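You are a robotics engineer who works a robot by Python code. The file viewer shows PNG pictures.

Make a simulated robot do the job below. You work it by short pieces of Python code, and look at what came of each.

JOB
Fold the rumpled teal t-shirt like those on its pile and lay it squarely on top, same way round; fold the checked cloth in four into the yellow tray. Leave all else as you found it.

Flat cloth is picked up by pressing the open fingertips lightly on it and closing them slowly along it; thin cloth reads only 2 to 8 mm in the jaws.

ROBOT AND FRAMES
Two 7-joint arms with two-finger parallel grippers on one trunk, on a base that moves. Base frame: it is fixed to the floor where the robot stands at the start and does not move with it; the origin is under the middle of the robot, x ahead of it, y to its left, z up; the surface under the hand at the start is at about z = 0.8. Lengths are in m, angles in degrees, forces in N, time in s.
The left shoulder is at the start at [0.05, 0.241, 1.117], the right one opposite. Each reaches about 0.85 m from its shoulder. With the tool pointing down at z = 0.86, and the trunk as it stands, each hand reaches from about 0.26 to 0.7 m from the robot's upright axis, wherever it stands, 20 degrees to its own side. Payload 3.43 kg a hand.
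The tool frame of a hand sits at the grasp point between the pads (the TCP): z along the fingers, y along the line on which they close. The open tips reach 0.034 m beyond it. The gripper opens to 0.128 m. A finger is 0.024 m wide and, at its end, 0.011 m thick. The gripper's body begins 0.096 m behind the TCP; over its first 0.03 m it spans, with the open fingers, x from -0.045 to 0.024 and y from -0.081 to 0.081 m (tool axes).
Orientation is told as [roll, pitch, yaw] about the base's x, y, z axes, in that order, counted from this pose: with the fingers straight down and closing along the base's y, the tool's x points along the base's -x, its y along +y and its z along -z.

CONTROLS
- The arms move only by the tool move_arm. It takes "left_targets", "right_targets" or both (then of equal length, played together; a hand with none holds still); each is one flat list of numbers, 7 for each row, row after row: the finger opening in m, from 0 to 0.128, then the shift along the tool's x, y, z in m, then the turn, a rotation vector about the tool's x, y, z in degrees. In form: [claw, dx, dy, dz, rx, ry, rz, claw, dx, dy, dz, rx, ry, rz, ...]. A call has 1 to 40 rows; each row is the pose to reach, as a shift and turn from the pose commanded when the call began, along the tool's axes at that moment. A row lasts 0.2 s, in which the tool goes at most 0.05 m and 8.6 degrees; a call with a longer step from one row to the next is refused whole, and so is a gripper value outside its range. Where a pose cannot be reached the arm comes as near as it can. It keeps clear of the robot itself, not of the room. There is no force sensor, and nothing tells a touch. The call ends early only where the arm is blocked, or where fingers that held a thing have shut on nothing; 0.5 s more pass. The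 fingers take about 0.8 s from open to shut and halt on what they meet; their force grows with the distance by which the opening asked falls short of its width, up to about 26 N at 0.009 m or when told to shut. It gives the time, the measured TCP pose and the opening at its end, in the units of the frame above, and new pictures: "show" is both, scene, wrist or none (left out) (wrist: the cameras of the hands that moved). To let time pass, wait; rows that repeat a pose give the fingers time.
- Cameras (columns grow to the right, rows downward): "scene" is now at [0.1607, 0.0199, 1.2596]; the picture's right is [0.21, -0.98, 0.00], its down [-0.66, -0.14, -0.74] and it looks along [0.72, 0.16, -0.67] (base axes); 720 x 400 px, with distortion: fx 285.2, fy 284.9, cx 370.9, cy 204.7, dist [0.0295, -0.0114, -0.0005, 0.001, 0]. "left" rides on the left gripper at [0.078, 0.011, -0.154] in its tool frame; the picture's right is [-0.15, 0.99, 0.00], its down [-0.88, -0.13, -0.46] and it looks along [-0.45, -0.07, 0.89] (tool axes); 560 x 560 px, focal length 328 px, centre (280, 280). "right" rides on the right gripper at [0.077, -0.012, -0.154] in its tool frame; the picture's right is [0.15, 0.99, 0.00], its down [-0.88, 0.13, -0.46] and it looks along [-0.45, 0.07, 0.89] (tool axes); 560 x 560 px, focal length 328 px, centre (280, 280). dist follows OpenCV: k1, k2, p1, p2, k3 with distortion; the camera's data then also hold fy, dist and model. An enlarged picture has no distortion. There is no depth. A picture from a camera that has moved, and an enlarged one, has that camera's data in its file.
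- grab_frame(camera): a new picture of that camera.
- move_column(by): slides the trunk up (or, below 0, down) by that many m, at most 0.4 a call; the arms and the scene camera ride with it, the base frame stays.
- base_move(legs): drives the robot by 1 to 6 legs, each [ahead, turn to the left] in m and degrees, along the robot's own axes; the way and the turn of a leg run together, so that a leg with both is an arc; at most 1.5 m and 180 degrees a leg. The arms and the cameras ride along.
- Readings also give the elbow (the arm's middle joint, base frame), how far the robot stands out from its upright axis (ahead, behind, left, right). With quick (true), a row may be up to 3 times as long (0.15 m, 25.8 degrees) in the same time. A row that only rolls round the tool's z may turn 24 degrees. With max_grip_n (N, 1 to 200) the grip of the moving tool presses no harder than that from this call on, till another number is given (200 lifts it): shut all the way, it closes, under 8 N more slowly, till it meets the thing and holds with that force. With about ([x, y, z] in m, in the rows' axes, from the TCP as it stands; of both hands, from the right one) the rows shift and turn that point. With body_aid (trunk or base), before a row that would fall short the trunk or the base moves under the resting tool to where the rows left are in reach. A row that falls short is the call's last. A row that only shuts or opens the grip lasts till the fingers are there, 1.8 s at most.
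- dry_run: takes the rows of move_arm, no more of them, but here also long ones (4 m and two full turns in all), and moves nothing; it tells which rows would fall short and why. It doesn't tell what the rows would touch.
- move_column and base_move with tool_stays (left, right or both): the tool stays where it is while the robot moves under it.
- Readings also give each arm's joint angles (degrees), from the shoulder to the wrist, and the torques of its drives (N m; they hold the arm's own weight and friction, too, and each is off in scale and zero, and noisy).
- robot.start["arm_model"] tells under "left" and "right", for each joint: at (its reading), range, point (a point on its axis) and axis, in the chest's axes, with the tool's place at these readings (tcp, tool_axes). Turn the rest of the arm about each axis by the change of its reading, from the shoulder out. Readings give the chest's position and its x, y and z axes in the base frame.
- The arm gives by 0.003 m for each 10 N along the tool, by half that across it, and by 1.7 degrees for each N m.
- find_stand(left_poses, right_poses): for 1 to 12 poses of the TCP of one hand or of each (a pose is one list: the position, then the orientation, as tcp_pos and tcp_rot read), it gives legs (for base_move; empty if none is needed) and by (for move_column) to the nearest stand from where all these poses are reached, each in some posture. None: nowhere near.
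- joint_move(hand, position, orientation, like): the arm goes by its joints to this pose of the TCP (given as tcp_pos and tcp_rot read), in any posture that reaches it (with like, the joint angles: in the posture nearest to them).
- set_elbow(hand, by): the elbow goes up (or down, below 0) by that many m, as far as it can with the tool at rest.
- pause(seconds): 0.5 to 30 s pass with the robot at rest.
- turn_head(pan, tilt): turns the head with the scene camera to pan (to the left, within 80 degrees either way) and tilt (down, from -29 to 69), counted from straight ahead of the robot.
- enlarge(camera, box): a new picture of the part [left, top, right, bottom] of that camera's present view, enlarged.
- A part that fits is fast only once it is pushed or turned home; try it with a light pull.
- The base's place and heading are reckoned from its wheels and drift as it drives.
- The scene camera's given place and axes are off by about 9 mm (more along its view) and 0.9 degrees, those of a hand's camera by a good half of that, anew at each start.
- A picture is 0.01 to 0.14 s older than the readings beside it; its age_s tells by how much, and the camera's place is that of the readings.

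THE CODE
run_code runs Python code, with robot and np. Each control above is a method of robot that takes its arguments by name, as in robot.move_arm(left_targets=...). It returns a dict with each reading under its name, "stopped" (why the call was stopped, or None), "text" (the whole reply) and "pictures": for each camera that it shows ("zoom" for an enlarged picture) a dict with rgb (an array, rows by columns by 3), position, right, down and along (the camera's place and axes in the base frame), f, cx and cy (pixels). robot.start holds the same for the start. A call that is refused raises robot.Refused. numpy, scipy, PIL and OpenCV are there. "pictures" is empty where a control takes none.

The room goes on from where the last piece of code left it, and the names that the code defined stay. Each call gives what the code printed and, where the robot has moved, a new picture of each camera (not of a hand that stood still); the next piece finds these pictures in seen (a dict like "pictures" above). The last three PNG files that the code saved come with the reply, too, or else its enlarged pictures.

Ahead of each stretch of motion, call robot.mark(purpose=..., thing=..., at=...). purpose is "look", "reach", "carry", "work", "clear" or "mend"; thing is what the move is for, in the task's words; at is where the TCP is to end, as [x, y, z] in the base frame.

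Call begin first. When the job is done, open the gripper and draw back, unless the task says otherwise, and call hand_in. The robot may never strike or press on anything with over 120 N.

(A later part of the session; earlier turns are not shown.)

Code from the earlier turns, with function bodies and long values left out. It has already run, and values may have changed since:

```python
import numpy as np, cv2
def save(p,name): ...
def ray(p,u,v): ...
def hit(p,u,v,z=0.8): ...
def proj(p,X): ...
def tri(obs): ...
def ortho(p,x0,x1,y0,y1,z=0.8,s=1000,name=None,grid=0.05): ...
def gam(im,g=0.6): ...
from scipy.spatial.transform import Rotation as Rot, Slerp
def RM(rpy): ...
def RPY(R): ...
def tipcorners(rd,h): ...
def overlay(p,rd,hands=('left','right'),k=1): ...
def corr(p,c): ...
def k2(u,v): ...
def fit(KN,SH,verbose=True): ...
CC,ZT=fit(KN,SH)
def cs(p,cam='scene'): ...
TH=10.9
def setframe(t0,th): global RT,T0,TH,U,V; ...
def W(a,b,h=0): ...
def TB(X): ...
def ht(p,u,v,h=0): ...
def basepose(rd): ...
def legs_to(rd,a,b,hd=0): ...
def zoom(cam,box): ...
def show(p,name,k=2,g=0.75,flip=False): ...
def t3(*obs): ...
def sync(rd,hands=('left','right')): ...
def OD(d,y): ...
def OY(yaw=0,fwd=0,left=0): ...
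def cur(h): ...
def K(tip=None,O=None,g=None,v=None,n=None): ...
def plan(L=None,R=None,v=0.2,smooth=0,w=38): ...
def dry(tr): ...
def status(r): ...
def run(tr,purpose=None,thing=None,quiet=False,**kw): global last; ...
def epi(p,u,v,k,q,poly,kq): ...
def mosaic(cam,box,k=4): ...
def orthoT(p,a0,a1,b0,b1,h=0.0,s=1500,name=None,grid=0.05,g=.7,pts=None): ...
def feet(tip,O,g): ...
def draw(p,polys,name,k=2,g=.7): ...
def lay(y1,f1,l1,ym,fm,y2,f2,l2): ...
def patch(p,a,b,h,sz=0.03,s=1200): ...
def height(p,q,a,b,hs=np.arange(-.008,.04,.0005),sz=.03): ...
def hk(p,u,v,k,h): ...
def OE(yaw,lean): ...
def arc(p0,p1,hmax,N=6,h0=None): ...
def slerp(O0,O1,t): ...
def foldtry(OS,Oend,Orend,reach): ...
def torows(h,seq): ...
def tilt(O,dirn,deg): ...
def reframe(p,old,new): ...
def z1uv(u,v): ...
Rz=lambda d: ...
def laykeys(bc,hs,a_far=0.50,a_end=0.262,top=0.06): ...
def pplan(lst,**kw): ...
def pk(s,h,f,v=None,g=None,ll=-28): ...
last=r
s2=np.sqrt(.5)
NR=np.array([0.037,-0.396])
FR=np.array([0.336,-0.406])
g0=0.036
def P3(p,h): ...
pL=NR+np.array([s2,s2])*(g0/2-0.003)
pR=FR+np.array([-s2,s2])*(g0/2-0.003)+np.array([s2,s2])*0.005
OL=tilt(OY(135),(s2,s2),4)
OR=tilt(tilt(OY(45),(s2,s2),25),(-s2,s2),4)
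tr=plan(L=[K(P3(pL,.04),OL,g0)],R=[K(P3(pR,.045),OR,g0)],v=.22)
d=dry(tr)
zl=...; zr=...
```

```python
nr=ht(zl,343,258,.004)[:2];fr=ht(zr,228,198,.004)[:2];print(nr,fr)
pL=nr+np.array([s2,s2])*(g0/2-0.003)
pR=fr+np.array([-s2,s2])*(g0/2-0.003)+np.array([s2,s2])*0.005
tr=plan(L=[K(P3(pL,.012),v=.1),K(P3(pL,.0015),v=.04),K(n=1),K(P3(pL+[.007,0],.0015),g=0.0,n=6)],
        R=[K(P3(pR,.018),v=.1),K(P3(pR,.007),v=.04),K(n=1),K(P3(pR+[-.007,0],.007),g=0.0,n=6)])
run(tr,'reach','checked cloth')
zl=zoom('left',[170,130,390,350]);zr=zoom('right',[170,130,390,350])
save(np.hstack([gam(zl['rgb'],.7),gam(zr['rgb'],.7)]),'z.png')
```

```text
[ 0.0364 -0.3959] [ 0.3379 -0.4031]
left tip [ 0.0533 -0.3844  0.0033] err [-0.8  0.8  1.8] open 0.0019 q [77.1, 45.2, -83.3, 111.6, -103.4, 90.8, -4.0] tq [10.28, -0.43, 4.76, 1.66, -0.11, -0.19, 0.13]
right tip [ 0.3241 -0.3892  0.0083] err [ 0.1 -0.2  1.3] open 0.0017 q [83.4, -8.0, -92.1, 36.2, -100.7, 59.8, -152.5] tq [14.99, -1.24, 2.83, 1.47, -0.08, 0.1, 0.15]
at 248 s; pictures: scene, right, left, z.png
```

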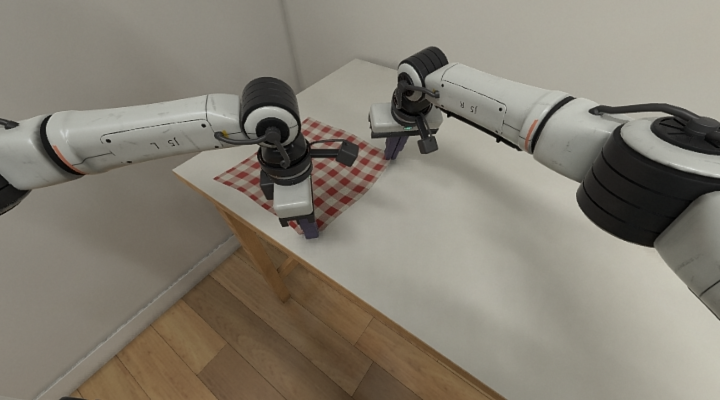

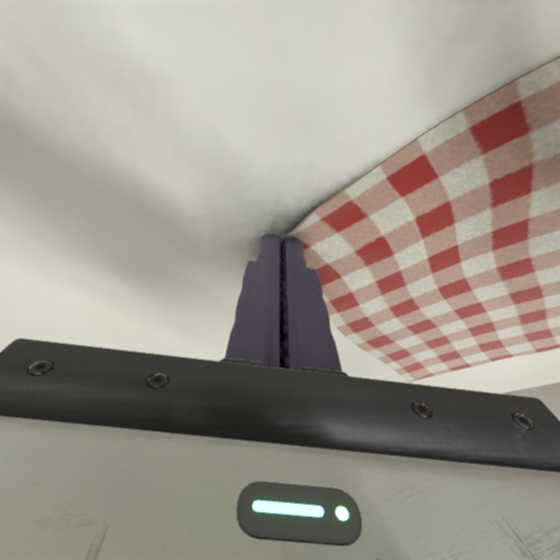

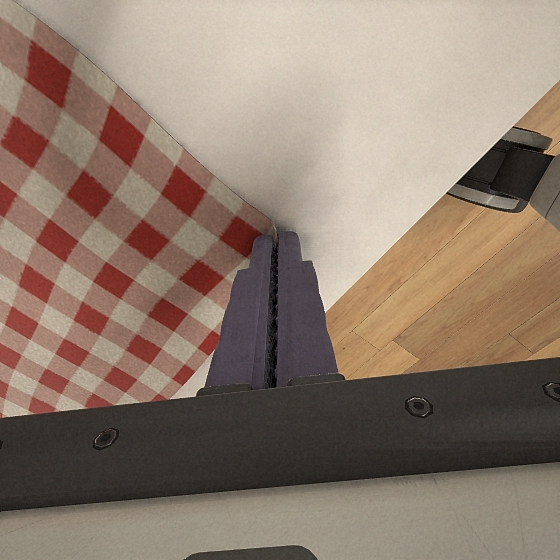

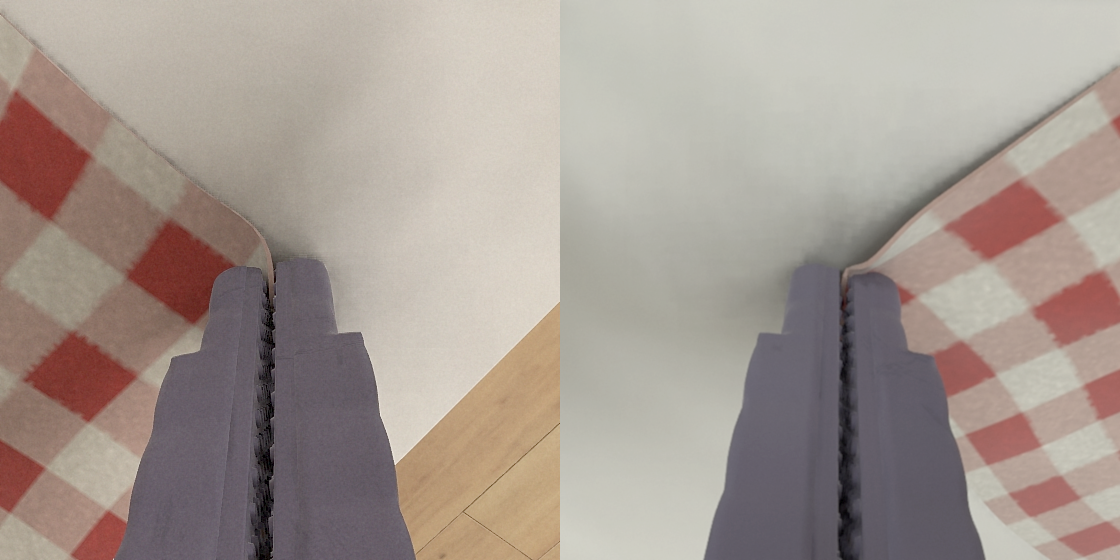

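```python
L=[K((0.057,-0.40,.025),v=.1),K((0.072,-0.55,.04),tilt(OY(145),(0,-1),8)),K((0.076,-0.72,.06),tilt(OY(158),(0,-1),16)),K((0.076,-0.775,.08),tilt(OY(165),(0,-1),19),v=.12)]
R=[K((0.323,-0.404,.028),v=.1),K((0.336,-0.553,.04),tilt(OY(35),(1,.5),14)),K((0.338,-0.722,.06),tilt(OY(22),(1,0),4)),K((0.338,-0.777,.08),OY(15),v=.12)]
tr=plan(L,R,v=.18,smooth=1)
d=dry(tr)
if 'every row' in d['text']:
    run(tr,'work','checked cloth')
    S=mosaic('scene',[250,110,610,350],3);show(S,'S.png',1)
    orthoT(S,-0.02,0.45,-0.9,-0.35,0.004,1600,'o.png')
```

```text
rows 15 | every row is in reach
left tip [ 0.0758 -0.7745  0.0801] err [-0.2  0.3  0.2] open 0.0019 q [79.1, -5.0, -77.5, 95.7, -94.6, 86.3, 59.0] tq [11.42, -1.65, 6.68, 2.55, 0.03, -0.46, 0.11]
right tip [ 0.3375 -0.7771  0.0798] err [-0.5 -0.  -0.2] open 0.0017 q [94.8, 45.9, -91.7, 82.8, -87.0, 92.3, -133.4] tq [14.02, -1.67, 5.62, 0.36, 0.0, 0.19, 0.16]
at 251 s; pictures: scene, right, left, S.png, o.png
```

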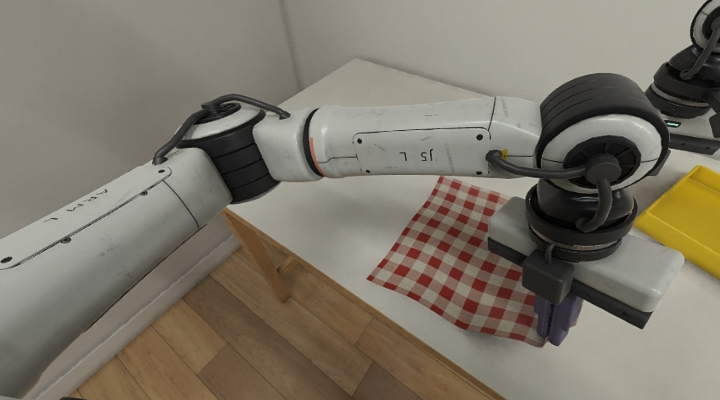

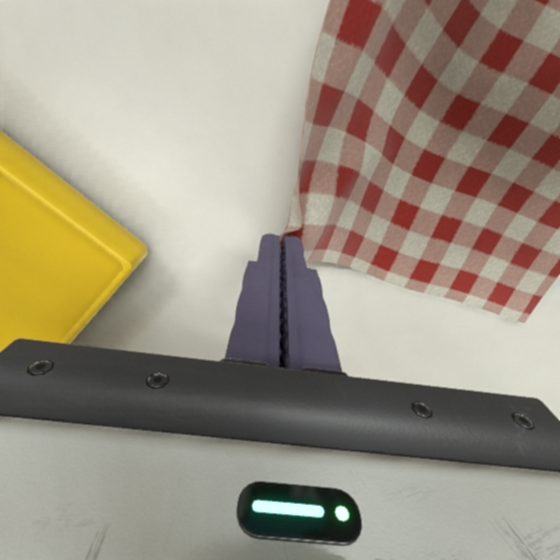

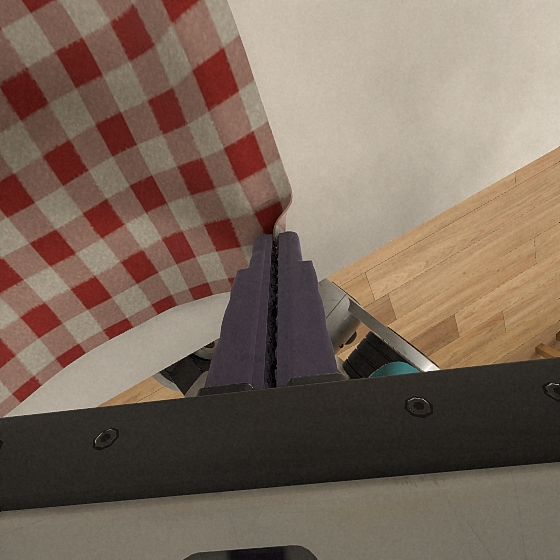

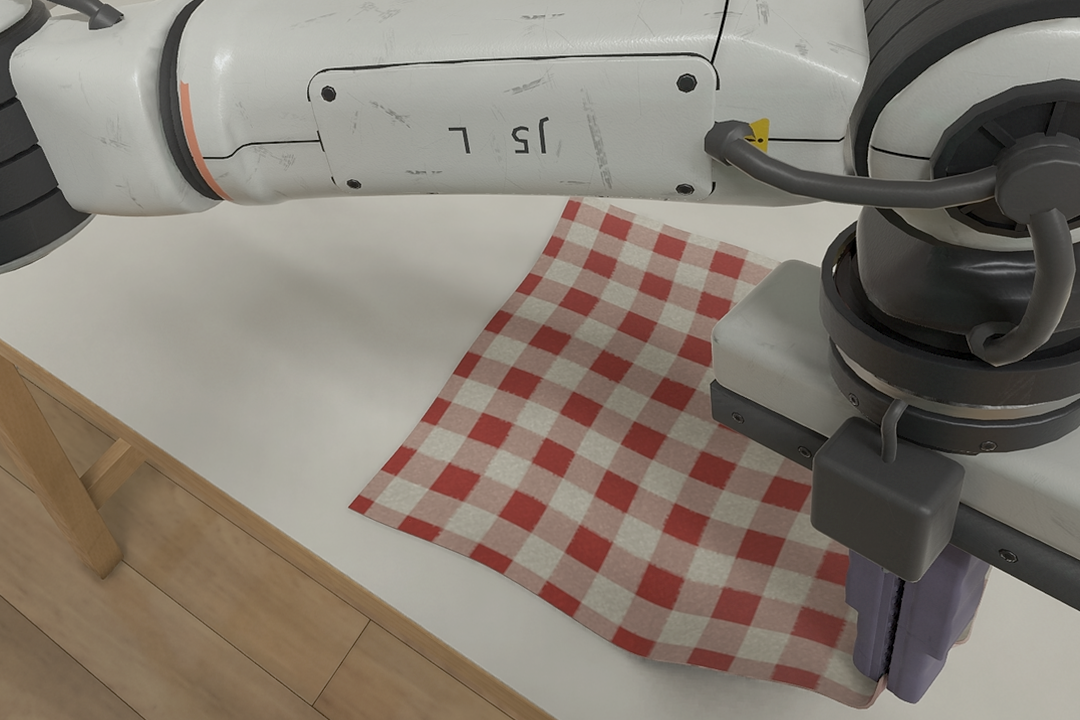

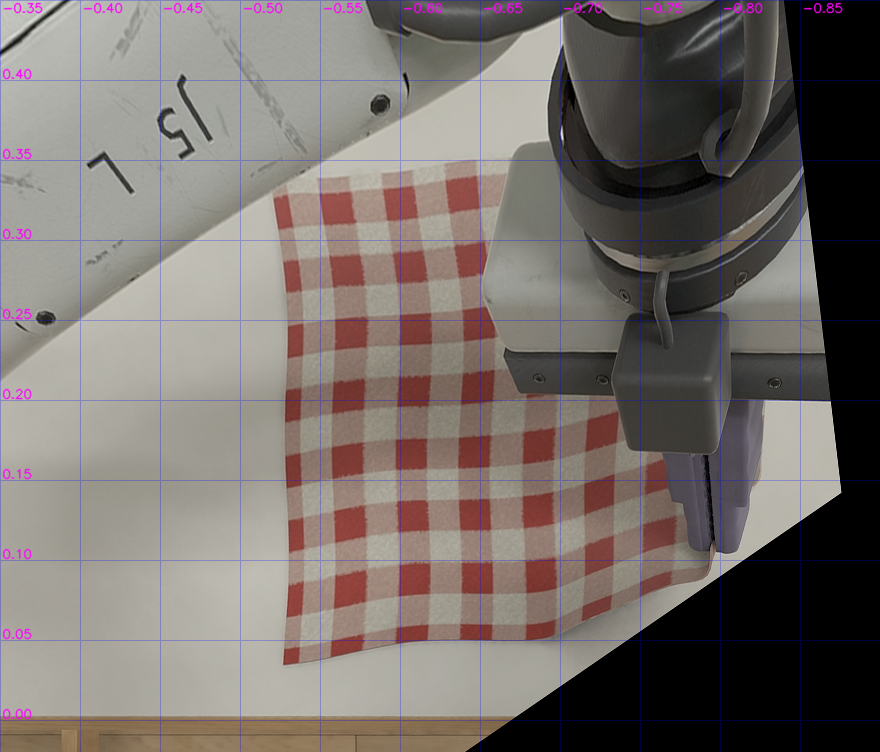

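```python
pr=cs(seen['right'],'right')
zr=zoom('right',[440,240,560,360]);show(zr,'z0.png',1)
NL=hk(S,348,508,1,.004)[:2];FL=ht(pr,525,323,.004)[:2];print(NL,FL)
eL=np.array([NL[0]+0.020,NL[1]-0.018-0.012]);eR=np.array([0.5*(FL[0]+0.337)-0.019,FL[1]-0.018-0.012]);print(eL,eR)
L=[K((0.074,-0.74,.098),tilt(OY(172),(0,-1),17)),K((0.068,-0.68,.105),tilt(OY(184),(0,-1),12)),K((0.061,-0.62,.085),tilt(OY(198),(0,-1),7)),K((eL[0]+.002,eL[1]-.02,.05),tilt(OY(210),(0,-1),3),v=.12),K(P3(eL,.026),OY(216),v=.1)]
R=[K((0.336,-0.74,.098),OY(8)),K((0.331,-0.678,.105),tilt(OY(-4),(1,.5),3)),K((0.325,-0.616,.085),tilt(OY(-18),(1,.5),6)),K((eR[0]+.001,eR[1]-.02,.05),tilt(OY(-30),(1,.5),9),v=.12),K(P3(eR,.026),tilt(OY(-36),(1,.5),10),v=.1)]
tr=plan(L,R,v=.16,smooth=1)
d=dry(tr)
if 'every row' in d['text']:
    run(tr,'work','checked cloth')
    S=mosaic('scene',[330,130,570,370],4);show(S,'S.png',1)
    orthoT(S,-0.02,0.42,-0.8,-0.42,0.004,2000,'o.png')
```

```text
[ 0.0339 -0.5277] [ 0.3386 -0.5203]
[ 0.0539 -0.5577] [ 0.3188 -0.5503]
rows 12 | every row is in reach
left tip [ 0.0535 -0.5572  0.0261] err [-0.3  0.4  0.1] open 0.0019 q [79.1, 20.1, -83.0, 110.9, -98.4, 96.7, 101.1] tq [12.0, -0.37, 6.05, 1.75, -0.09, 0.0, 0.13]
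right tip [ 0.3191 -0.5498  0.0257] err [ 0.3  0.5 -0.3] open 0.0017 q [89.8, 13.2, -95.2, 63.7, -95.4, 78.6, -67.9] tq [15.35, -1.5, 5.34, 0.62, -0.05, 0.02, 0.11]
at 254 s; pictures: scene, right, left, z0.png, S.png, o.png
```

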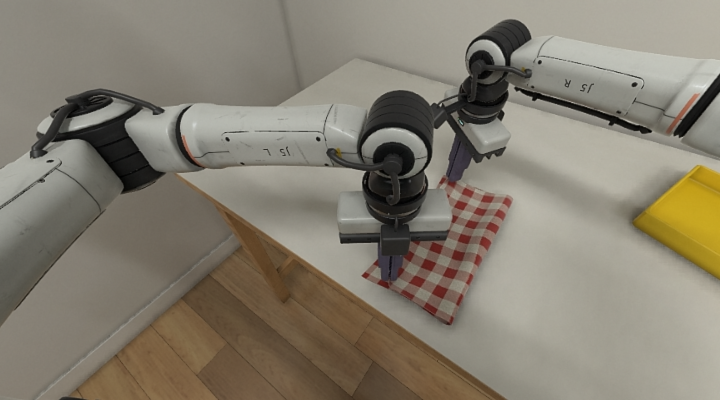

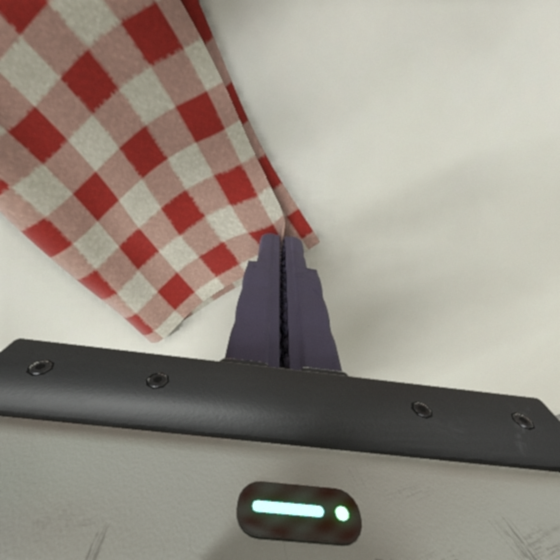

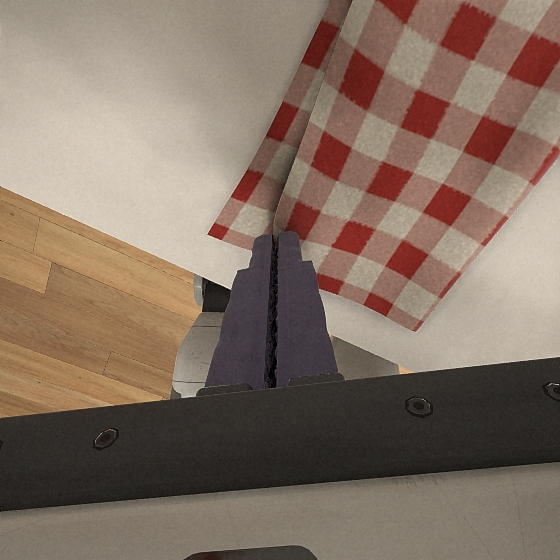

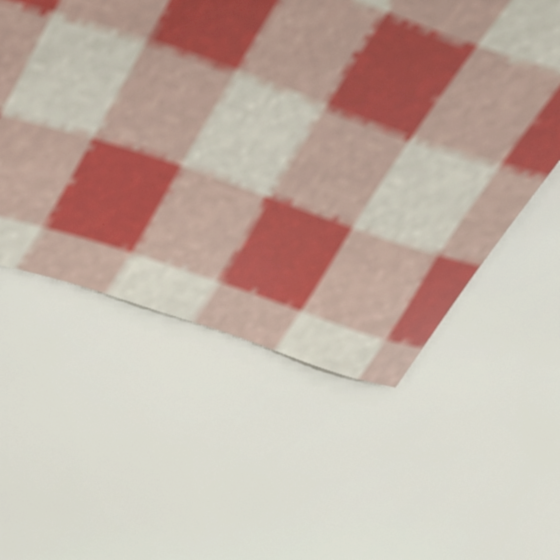

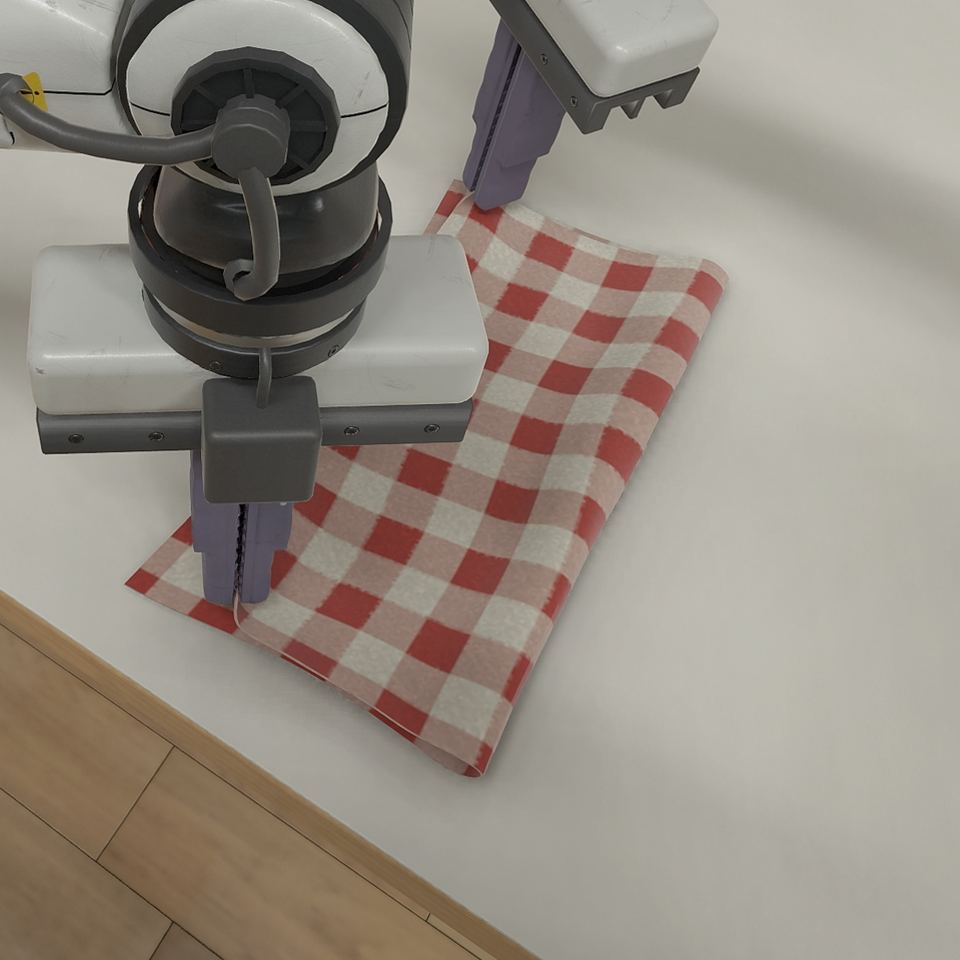

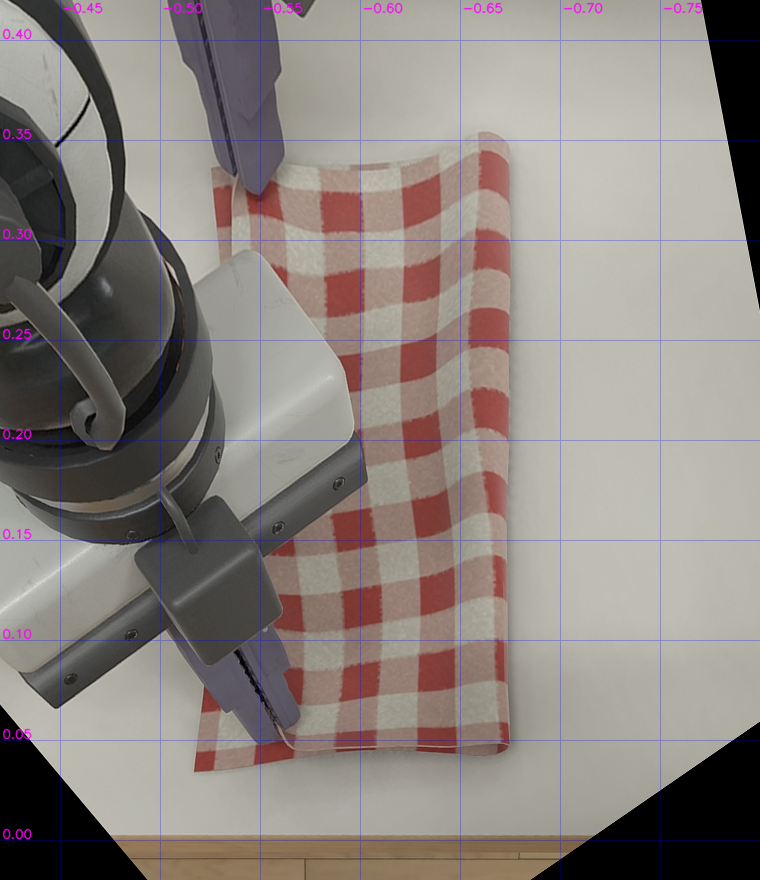

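```python
ML=mosaic('left',[180,20,560,360],2);MR=mosaic('right',[20,20,400,360],2)
a=orthoT(ML,0.0,0.18,-0.70,-0.48,0.005,3000,None,0.02);b=orthoT(MR,0.20,0.38,-0.70,-0.48,0.005,3000,None,0.02)
save(np.vstack([b,a]),'o.png')
save(np.hstack([gam(ML['rgb'],.7),gam(MR['rgb'],.7)]),'z.png')
```

```text
at 254 s; pictures: o.png, z.png
```

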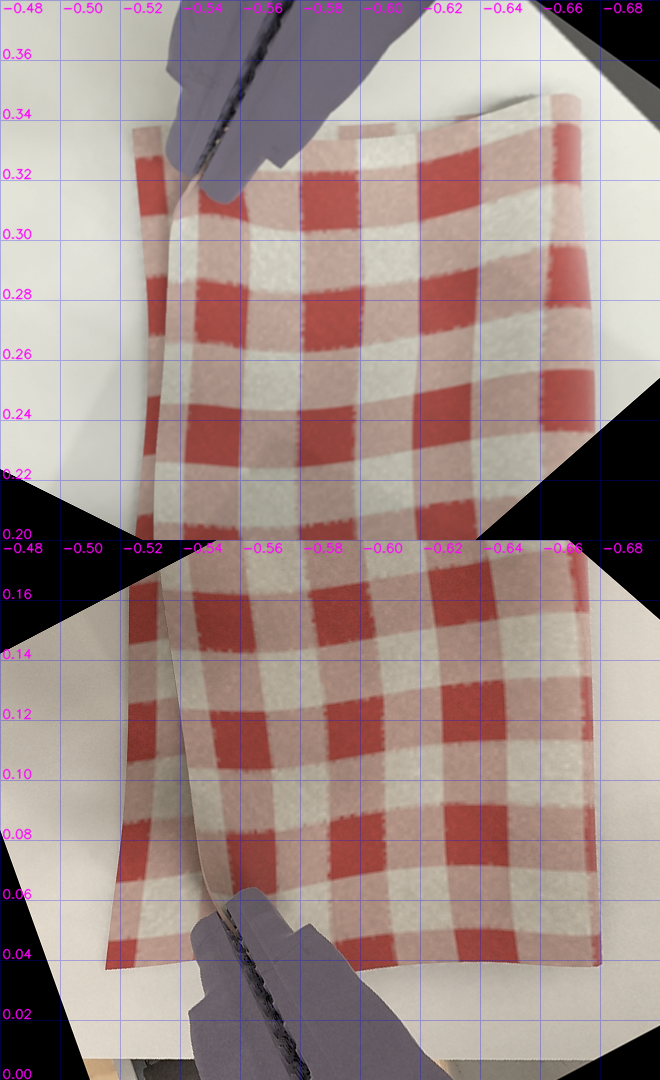

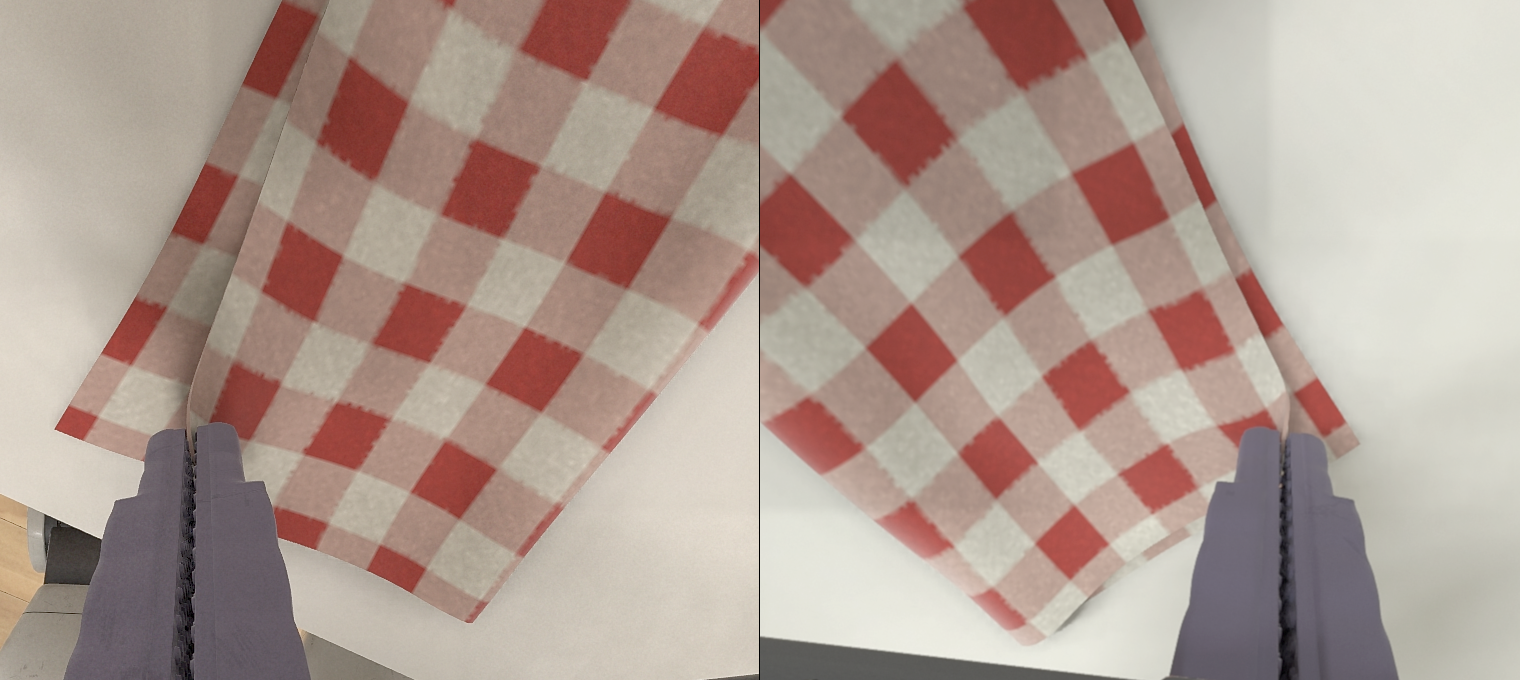

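```python
L=[K((0.054,-0.543,.033),v=.06),K((0.054,-0.536,.022),v=.06),K((0.054,-0.535,.012),OY(220),v=.05)]
R=[K((0.319,-0.546,.028),v=.06),K((0.319,-0.544,.021),v=.06),K((0.319,-0.543,.013),tilt(OY(-40),(1,.5),10),v=.05)]
tr=plan(L,R,v=.1)
run(tr,'work','checked cloth')
def both(box=None):
    global ML,MR
    ML=mosaic('left',[160,20,560,360],2);MR=mosaic('right',[20,20,400,360],2)
    a=orthoT(ML,0.0,0.18,-0.70,-0.48,0.005,3000,None,0.02);b=orthoT(MR,0.20,0.38,-0.70,-0.48,0.005,3000,None,0.02)
    save(np.vstack([b,a]),'o.png')
both()
```

```text
left tip [ 0.0538 -0.5348  0.0121] err [-0.1  0.2  0.1] open 0.0019 q [77.6, 23.9, -83.6, 111.2, -100.0, 95.4, 101.6] tq [13.04, -1.12, 6.57, 2.29, 0.02, 0.11, 0.18]
right tip [ 0.3194 -0.5428  0.0133] err [0.3 0.1 0.2] open 0.0017 q [88.6, 11.6, -95.7, 61.9, -96.3, 77.4, -63.9] tq [15.36, -0.41, 4.91, 0.7, -0.01, 0.06, 0.1]
at 256 s; pictures: scene, right, left, o.png
```

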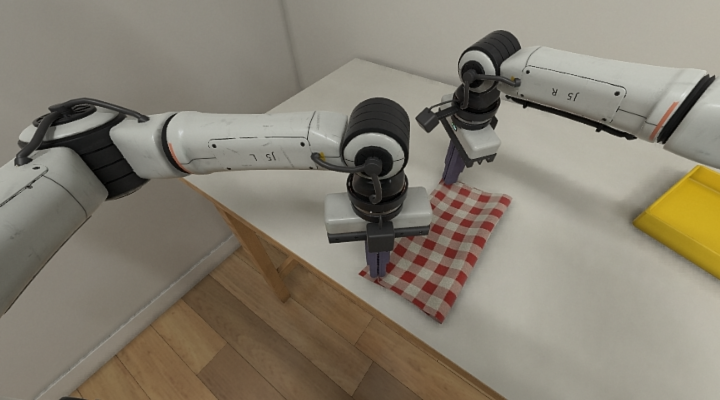

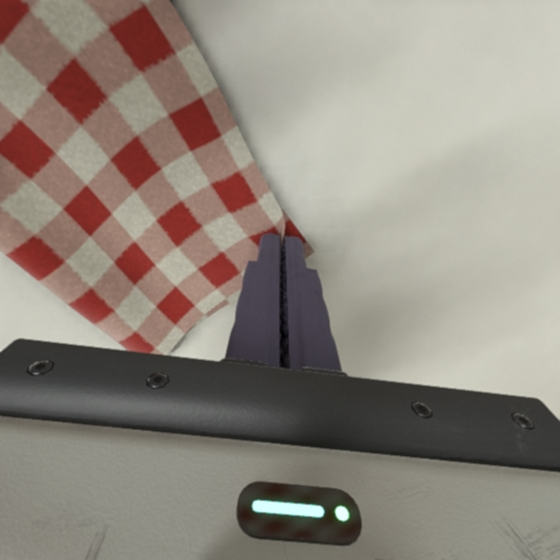

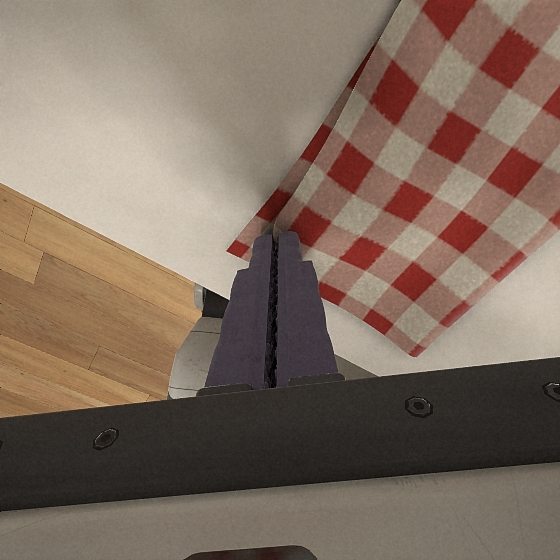

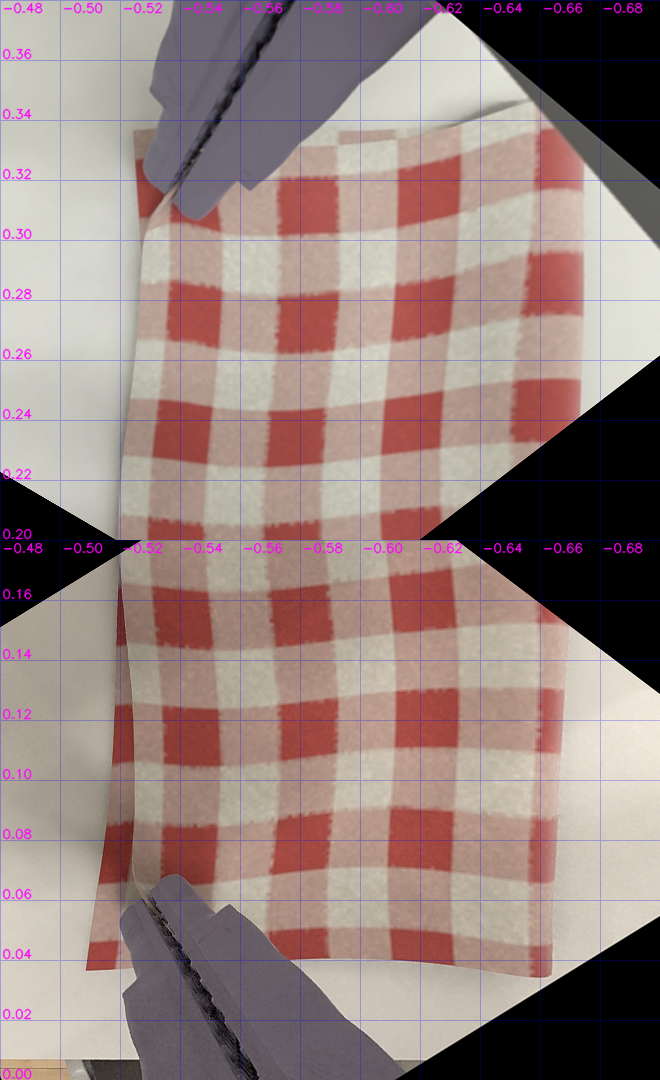

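```python
print([ (j.get('range')) for j in robot.start['arm_model']['left']['joints']] if 'joints' in robot.start['arm_model']['left'] else robot.start['arm_model']['left'])
x,y,h=basepose(last);B=TB([x,y,ZT])[:2];HD=h-TH
def rel(ah,lf,h,B=B,HD=HD):
    c,s=np.cos(np.radians(HD)),np.sin(np.radians(HD));return np.array([B[0]+c*ah-s*lf,B[1]+s*ah+c*lf,h])
def OO(side,hd,fwd,lat,yl=270,yr=-90):
    """closing axis fore-aft (hd), lean inward by lat about it, then the whole pair pitched forward by fwd"""
    O=tilt(OY(yl if side=='left' else yr),(0,-1) if side=='left' else (0,1),lat)
    return Rot.from_euler('z',hd,degrees=True).as_matrix()@Rot.from_euler('y',-fwd,degrees=True).as_matrix()@O
for yl in(270,90):
    mid=[] if yl==270 else [K((0.1,-0.53,.07),OY(160))]
    L=[K((0.045,-0.52,.05),g=.04)]+mid+[K((0.189,-0.54,.05),OO('left',0,0,15,yl)),K((0.189,-0.54,.006)),K(rel(.5,.056,.19),OO('left',HD,15,15,yl)),K(rel(.84,.056,.19),OO('left',HD,55,15,yl)),K(rel(.84,.056,.13),OO('left',HD,52,15,yl)),K(rel(.79,.056,.05),OO('left',HD,38,15,yl)),K(rel(.735,.056,.02),OO('left',HD,24,15,yl))]
    mid=[] if yl==270 else [K((0.3,-0.58,.07),OY(-60))]
    R=[K((0.33,-0.53,.05),g=.04)]+mid+[K((0.189,-0.652,.05),OO('right',0,0,15)),K((0.189,-0.652,.006)),K(rel(.5,-.056,.19),OO('right',HD,15,15)),K(rel(.84,-.056,.19),OO('right',HD,55,15)),K(rel(.84,-.056,.13),OO('right',HD,52,15)),K(rel(.79,-.056,.05),OO('right',HD,38,15)),K(rel(.735,-.056,.02),OO('right',HD,24,15))]
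    print(yl);d=dry(plan(L,R,v=.25))
```

```text
{'at': [103.03, 56.47, -87.17, 120.22, -76.75, 98.16, -115.07], 'range': [[-66.0, 170.0], [-23.0, 147.0], [-147.0, 147.0], [2.0, 144.0], [-164.0, 164.0], [-115.0, 115.0], [-172.0, 172.0]], 'point': [[0.05, 0.1767, 0.0], [0.05, 0.2411, 0.0], [0.1001, 0.3187, 0.0116], [0.2328, 0.4885, 0.0433], [0.2906, 0.4113, 0.0614], [0.3763, 0.2285, 0.0901], [0.3763, 0.2285, 0.0351]], 'axis': [[0.0, -1.0, 0.0], [-0.2254, 0.0, 0.9743], [-0.5382, -0.8336, -0.1245], [0.2652, -0.0273, -0.9638], [-0.4204, 0.8963, -0.141], [0.9054, 0.4245, -0.0007], [0.001, -0.0004, 1.0]], 'slides': [False, False, False, False, False, False, False], 'tcp': [0.3761, 0.2286, -0.1459], 'tool_axes': [[-1.0, -0.0009, 0.001], [-0.0009, 1.0, 0.0005], [-0.001, 0.0004, -1.0]]}
270
rows 26 | every row is in reach
90
rows 37 | every row is in reach
at 256 s; pictures: scene
```

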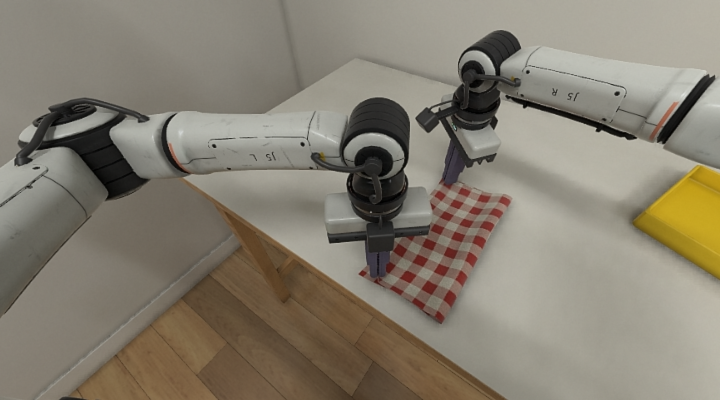

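```python
L=[K((0.053,-0.529,.012),v=.04),K(g=.036,n=3),K(n=1),K((0.042,-0.517,.022),v=.05),K((0.036,-0.511,.05),g=.044,v=.1)]
R=[K((0.320,-0.543,.013),v=.04),K(g=.036,n=3),K(n=1),K((0.332,-0.531,.023),tilt(OY(-40),(1,.5),12),v=.05),K((0.337,-0.526,.05),tilt(OY(-42),(1,.5),14),g=.044,v=.1)]
tr=plan(L,R);d=dry(tr)
if 'every row' in d['text']:
    run(tr,'clear','checked cloth',quiet=True)
    g1=0.046
    OLm=OO('left',-2,0,15,270);ORm=OO('right',-2,0,15)
    tr=plan([K((0.10,-0.522,.065),slerp(cur('left')[1],OLm,.5)),K((0.189,-0.541,.05),OLm,g1)],[K((0.275,-0.595,.07),slerp(cur('right')[1],ORm,.5)),K((0.186,-0.652,.055),ORm,g1)],v=.16,smooth=1)
    d=dry(tr)
    if 'every row' in d['text']:
        run(tr,'reach','checked cloth')
        S=mosaic('scene',[330,130,570,370],4);show(S,'S.png',1)
        ML=cs(robot.grab_frame(camera='left')['pictures']['left'],'left');MR=cs(robot.grab_frame(camera='right')['pictures']['right'],'right')
        save(np.hstack([orthoT(p,0,0.38,-0.72,-0.47,0.006,2000,None,0.05) for p in(S,ML,MR)]),'o.png')
```

```text
rows 9 | every row is in reach
rows 8 | every row is in reach
left tip [ 0.1886 -0.541   0.0504] err [-0.2  0.   0.4] open 0.0468 q [79.4, 13.2, -74.8, 73.6, -90.7, 91.3, 122.6] tq [15.85, -0.58, 6.08, 2.72, 0.11, -0.2, 0.18]
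right tip [ 0.1857 -0.6525  0.0546] err [-0.4 -0.5 -0.4] open 0.0468 q [89.2, 44.5, -89.8, 113.1, -92.2, 75.0, 5.4] tq [11.66, -1.75, 6.05, 0.7, 0.11, -0.11, 0.08]
at 261 s; pictures: scene, right, left, S.png, o.png
```

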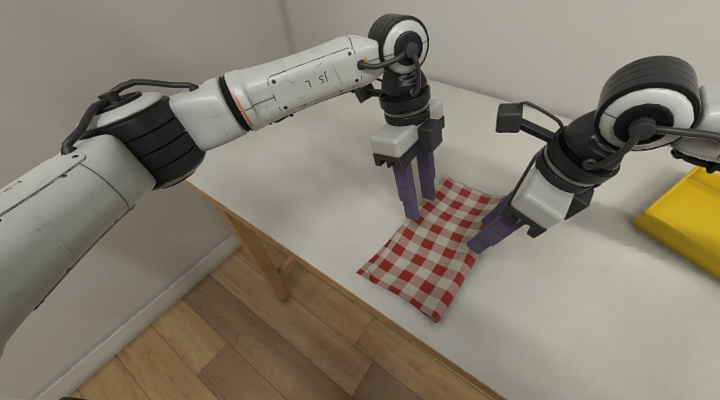

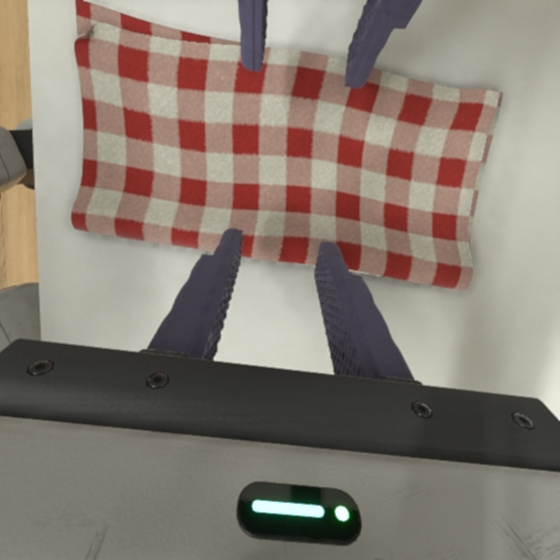

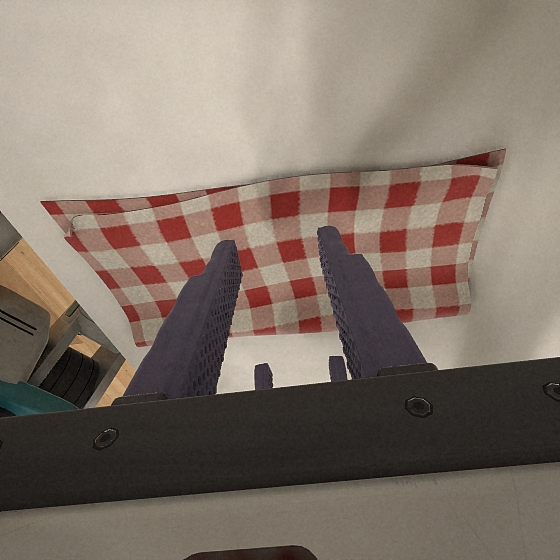

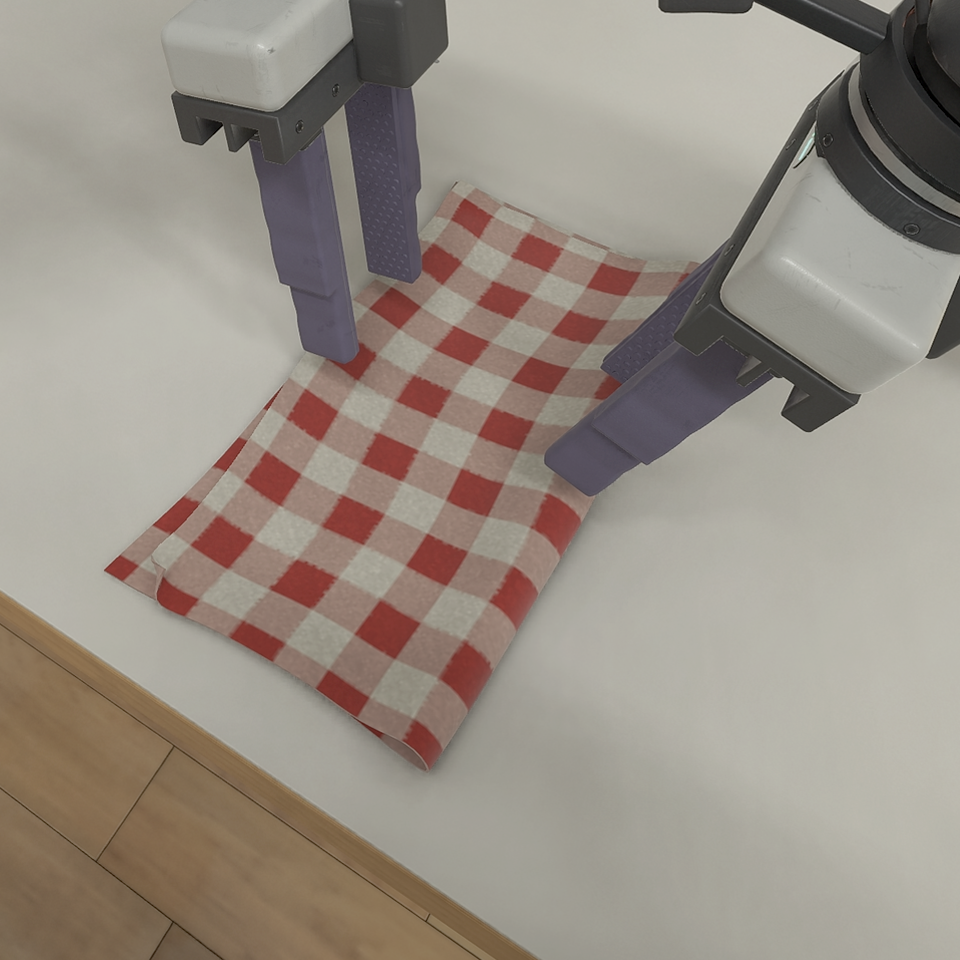

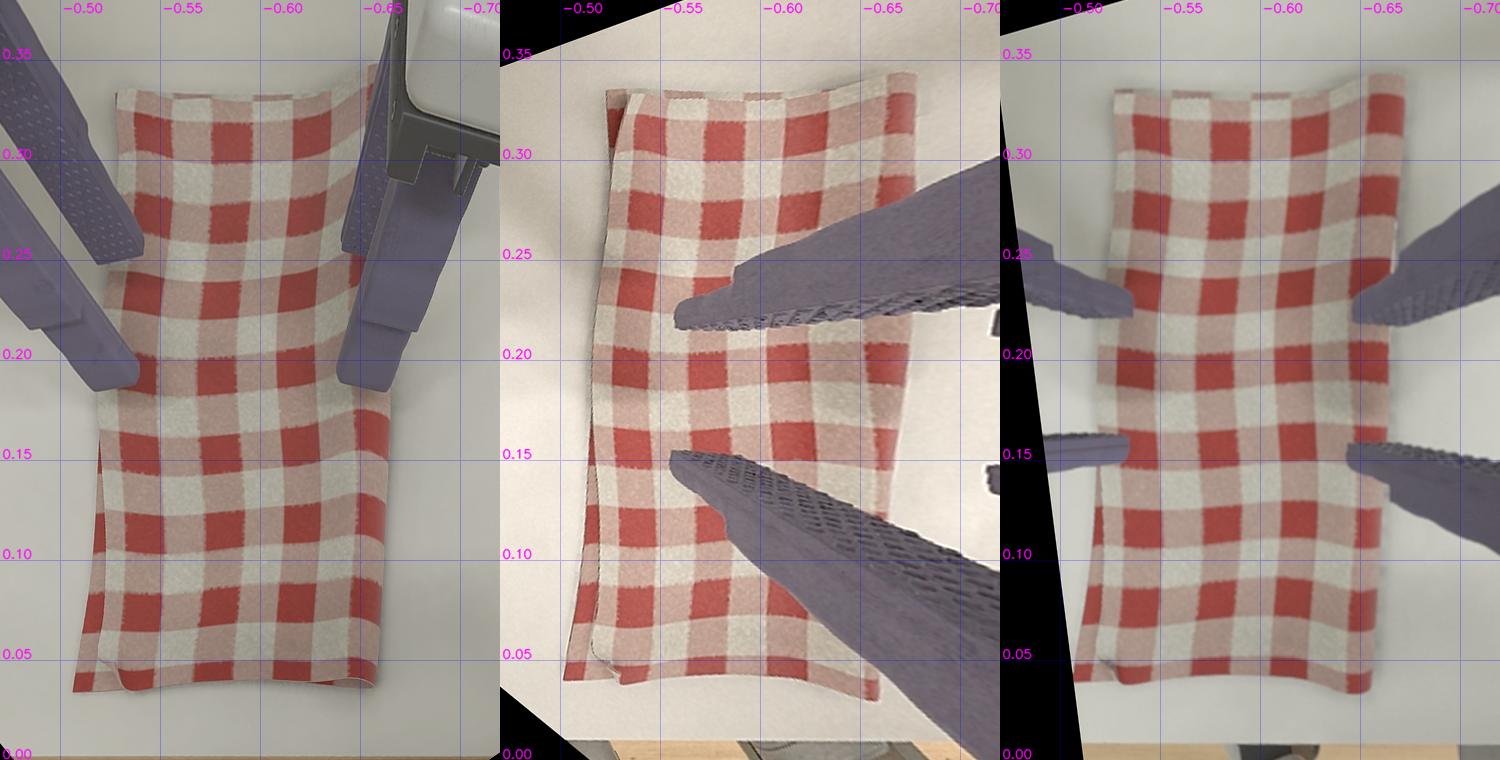

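```python
a=zoom('left',[25,170,125,270]);b=zoom('right',[50,0,150,100]);c=zoom('left',[440,125,540,225])
save(np.hstack([gam(x['rgb'],.7) for x in(a,b,c)]),'z0.png')
mL=np.array([0.188,-0.540]);mR=np.array([0.190,-0.643])
zl=zoom('left',[180,130,390,340]);zr=zoom('right',[180,130,390,340])
save(np.hstack([draw(zl,feet(P3(mL,.009),OLm,g1),None,1),draw(zr,feet(P3(mR,.009),ORm,g1),None,1)]),'z.png')
```

```text
at 261 s; pictures: z0.png, z.png
```

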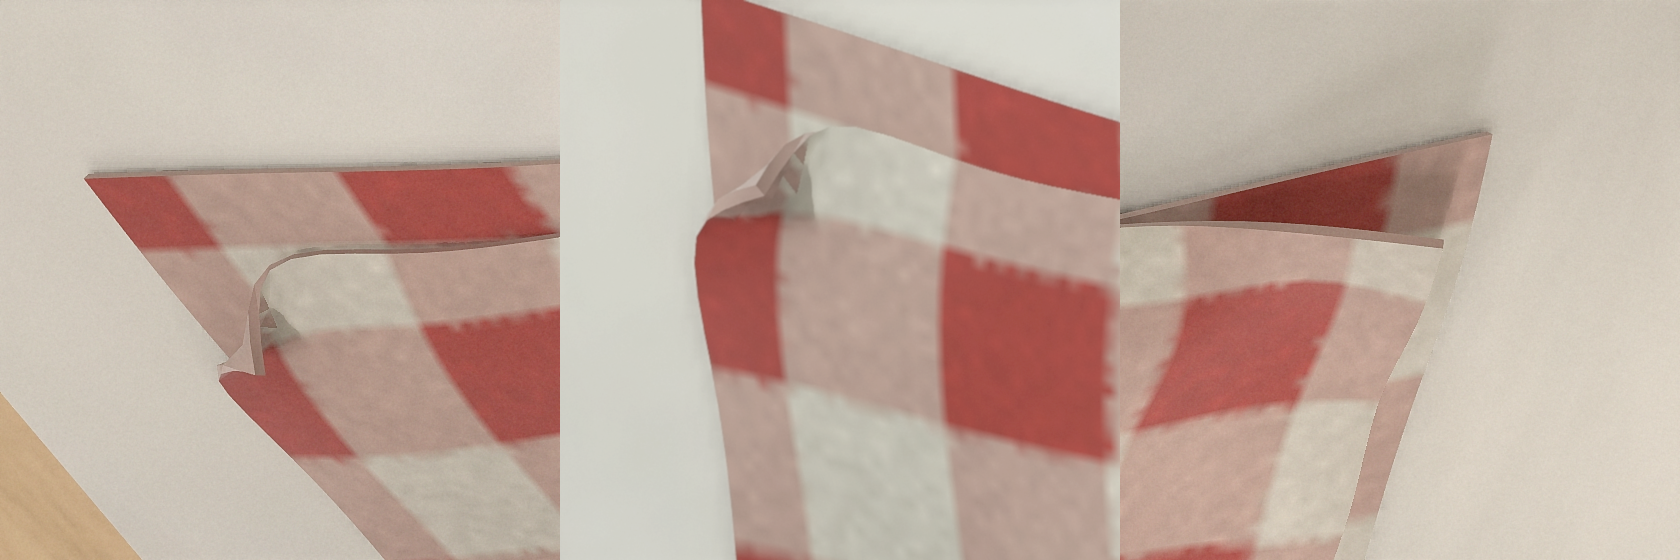

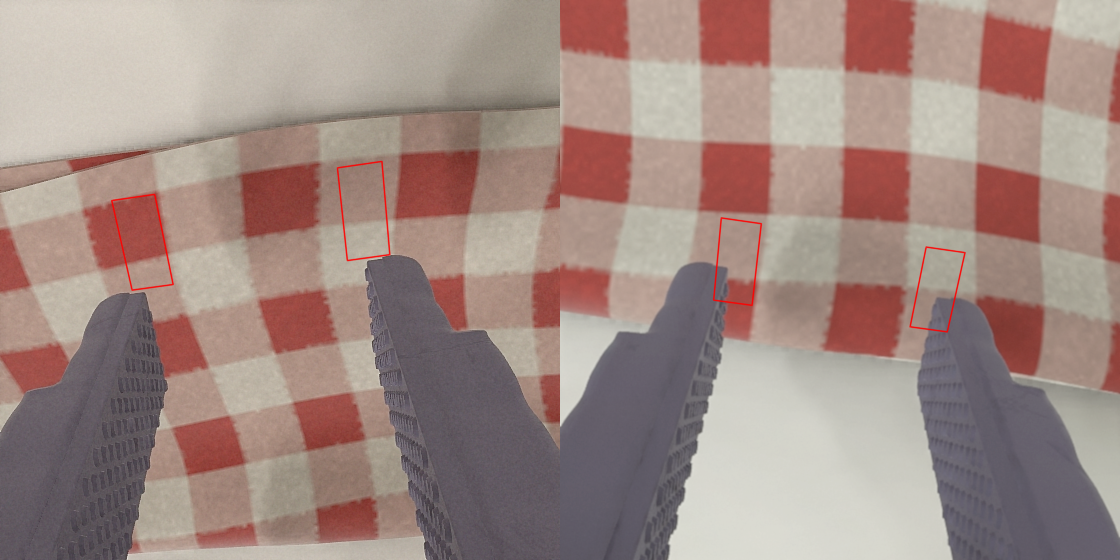

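```python
mL=np.array([0.191,-0.540]);mR=np.array([0.187,-0.644])
OLm=OO('left',-2.5,0,15,270);ORm=OO('right',-2.5,0,15)
tr=plan(L=[K(P3(mL,.02),OLm,v=.1),K(P3(mL,.0065),v=.04),K(n=1),K(g=0.0,n=8)],
        R=[K(P3(mR,.02),ORm,v=.1),K(P3(mR,.0065),v=.04),K(n=1),K(g=0.0,n=8)])
d=dry(tr)
if 'every row' in d['text']:
    run(tr,'reach','checked cloth')
    zl=zoom('left',[190,140,370,320]);zr=zoom('right',[190,140,370,320])
    save(np.hstack([gam(zl['rgb'],.7),gam(zr['rgb'],.7)]),'z.png')
    S=mosaic('scene',[330,130,570,370],4);show(S,'S.png',1)
```

```text
rows 13 | every row is in reach
left tip [ 0.1897 -0.5399  0.0077] err [-1.3 -0.   1.3] open 0.0025 q [75.8, 13.2, -77.0, 72.5, -93.3, 87.4, 120.1] tq [14.73, -0.99, 5.32, 2.19, -0.08, -0.02, 0.17]
right tip [ 0.187 -0.644  0.007] err [ 0.  -0.1  0.5] open 0.0032 q [84.0, 42.7, -92.4, 110.9, -98.0, 70.4, 5.8] tq [10.26, -0.7, 4.98, 1.6, 0.13, 0.03, 0.08]
at 269 s; pictures: scene, right, left, z.png, S.png
```

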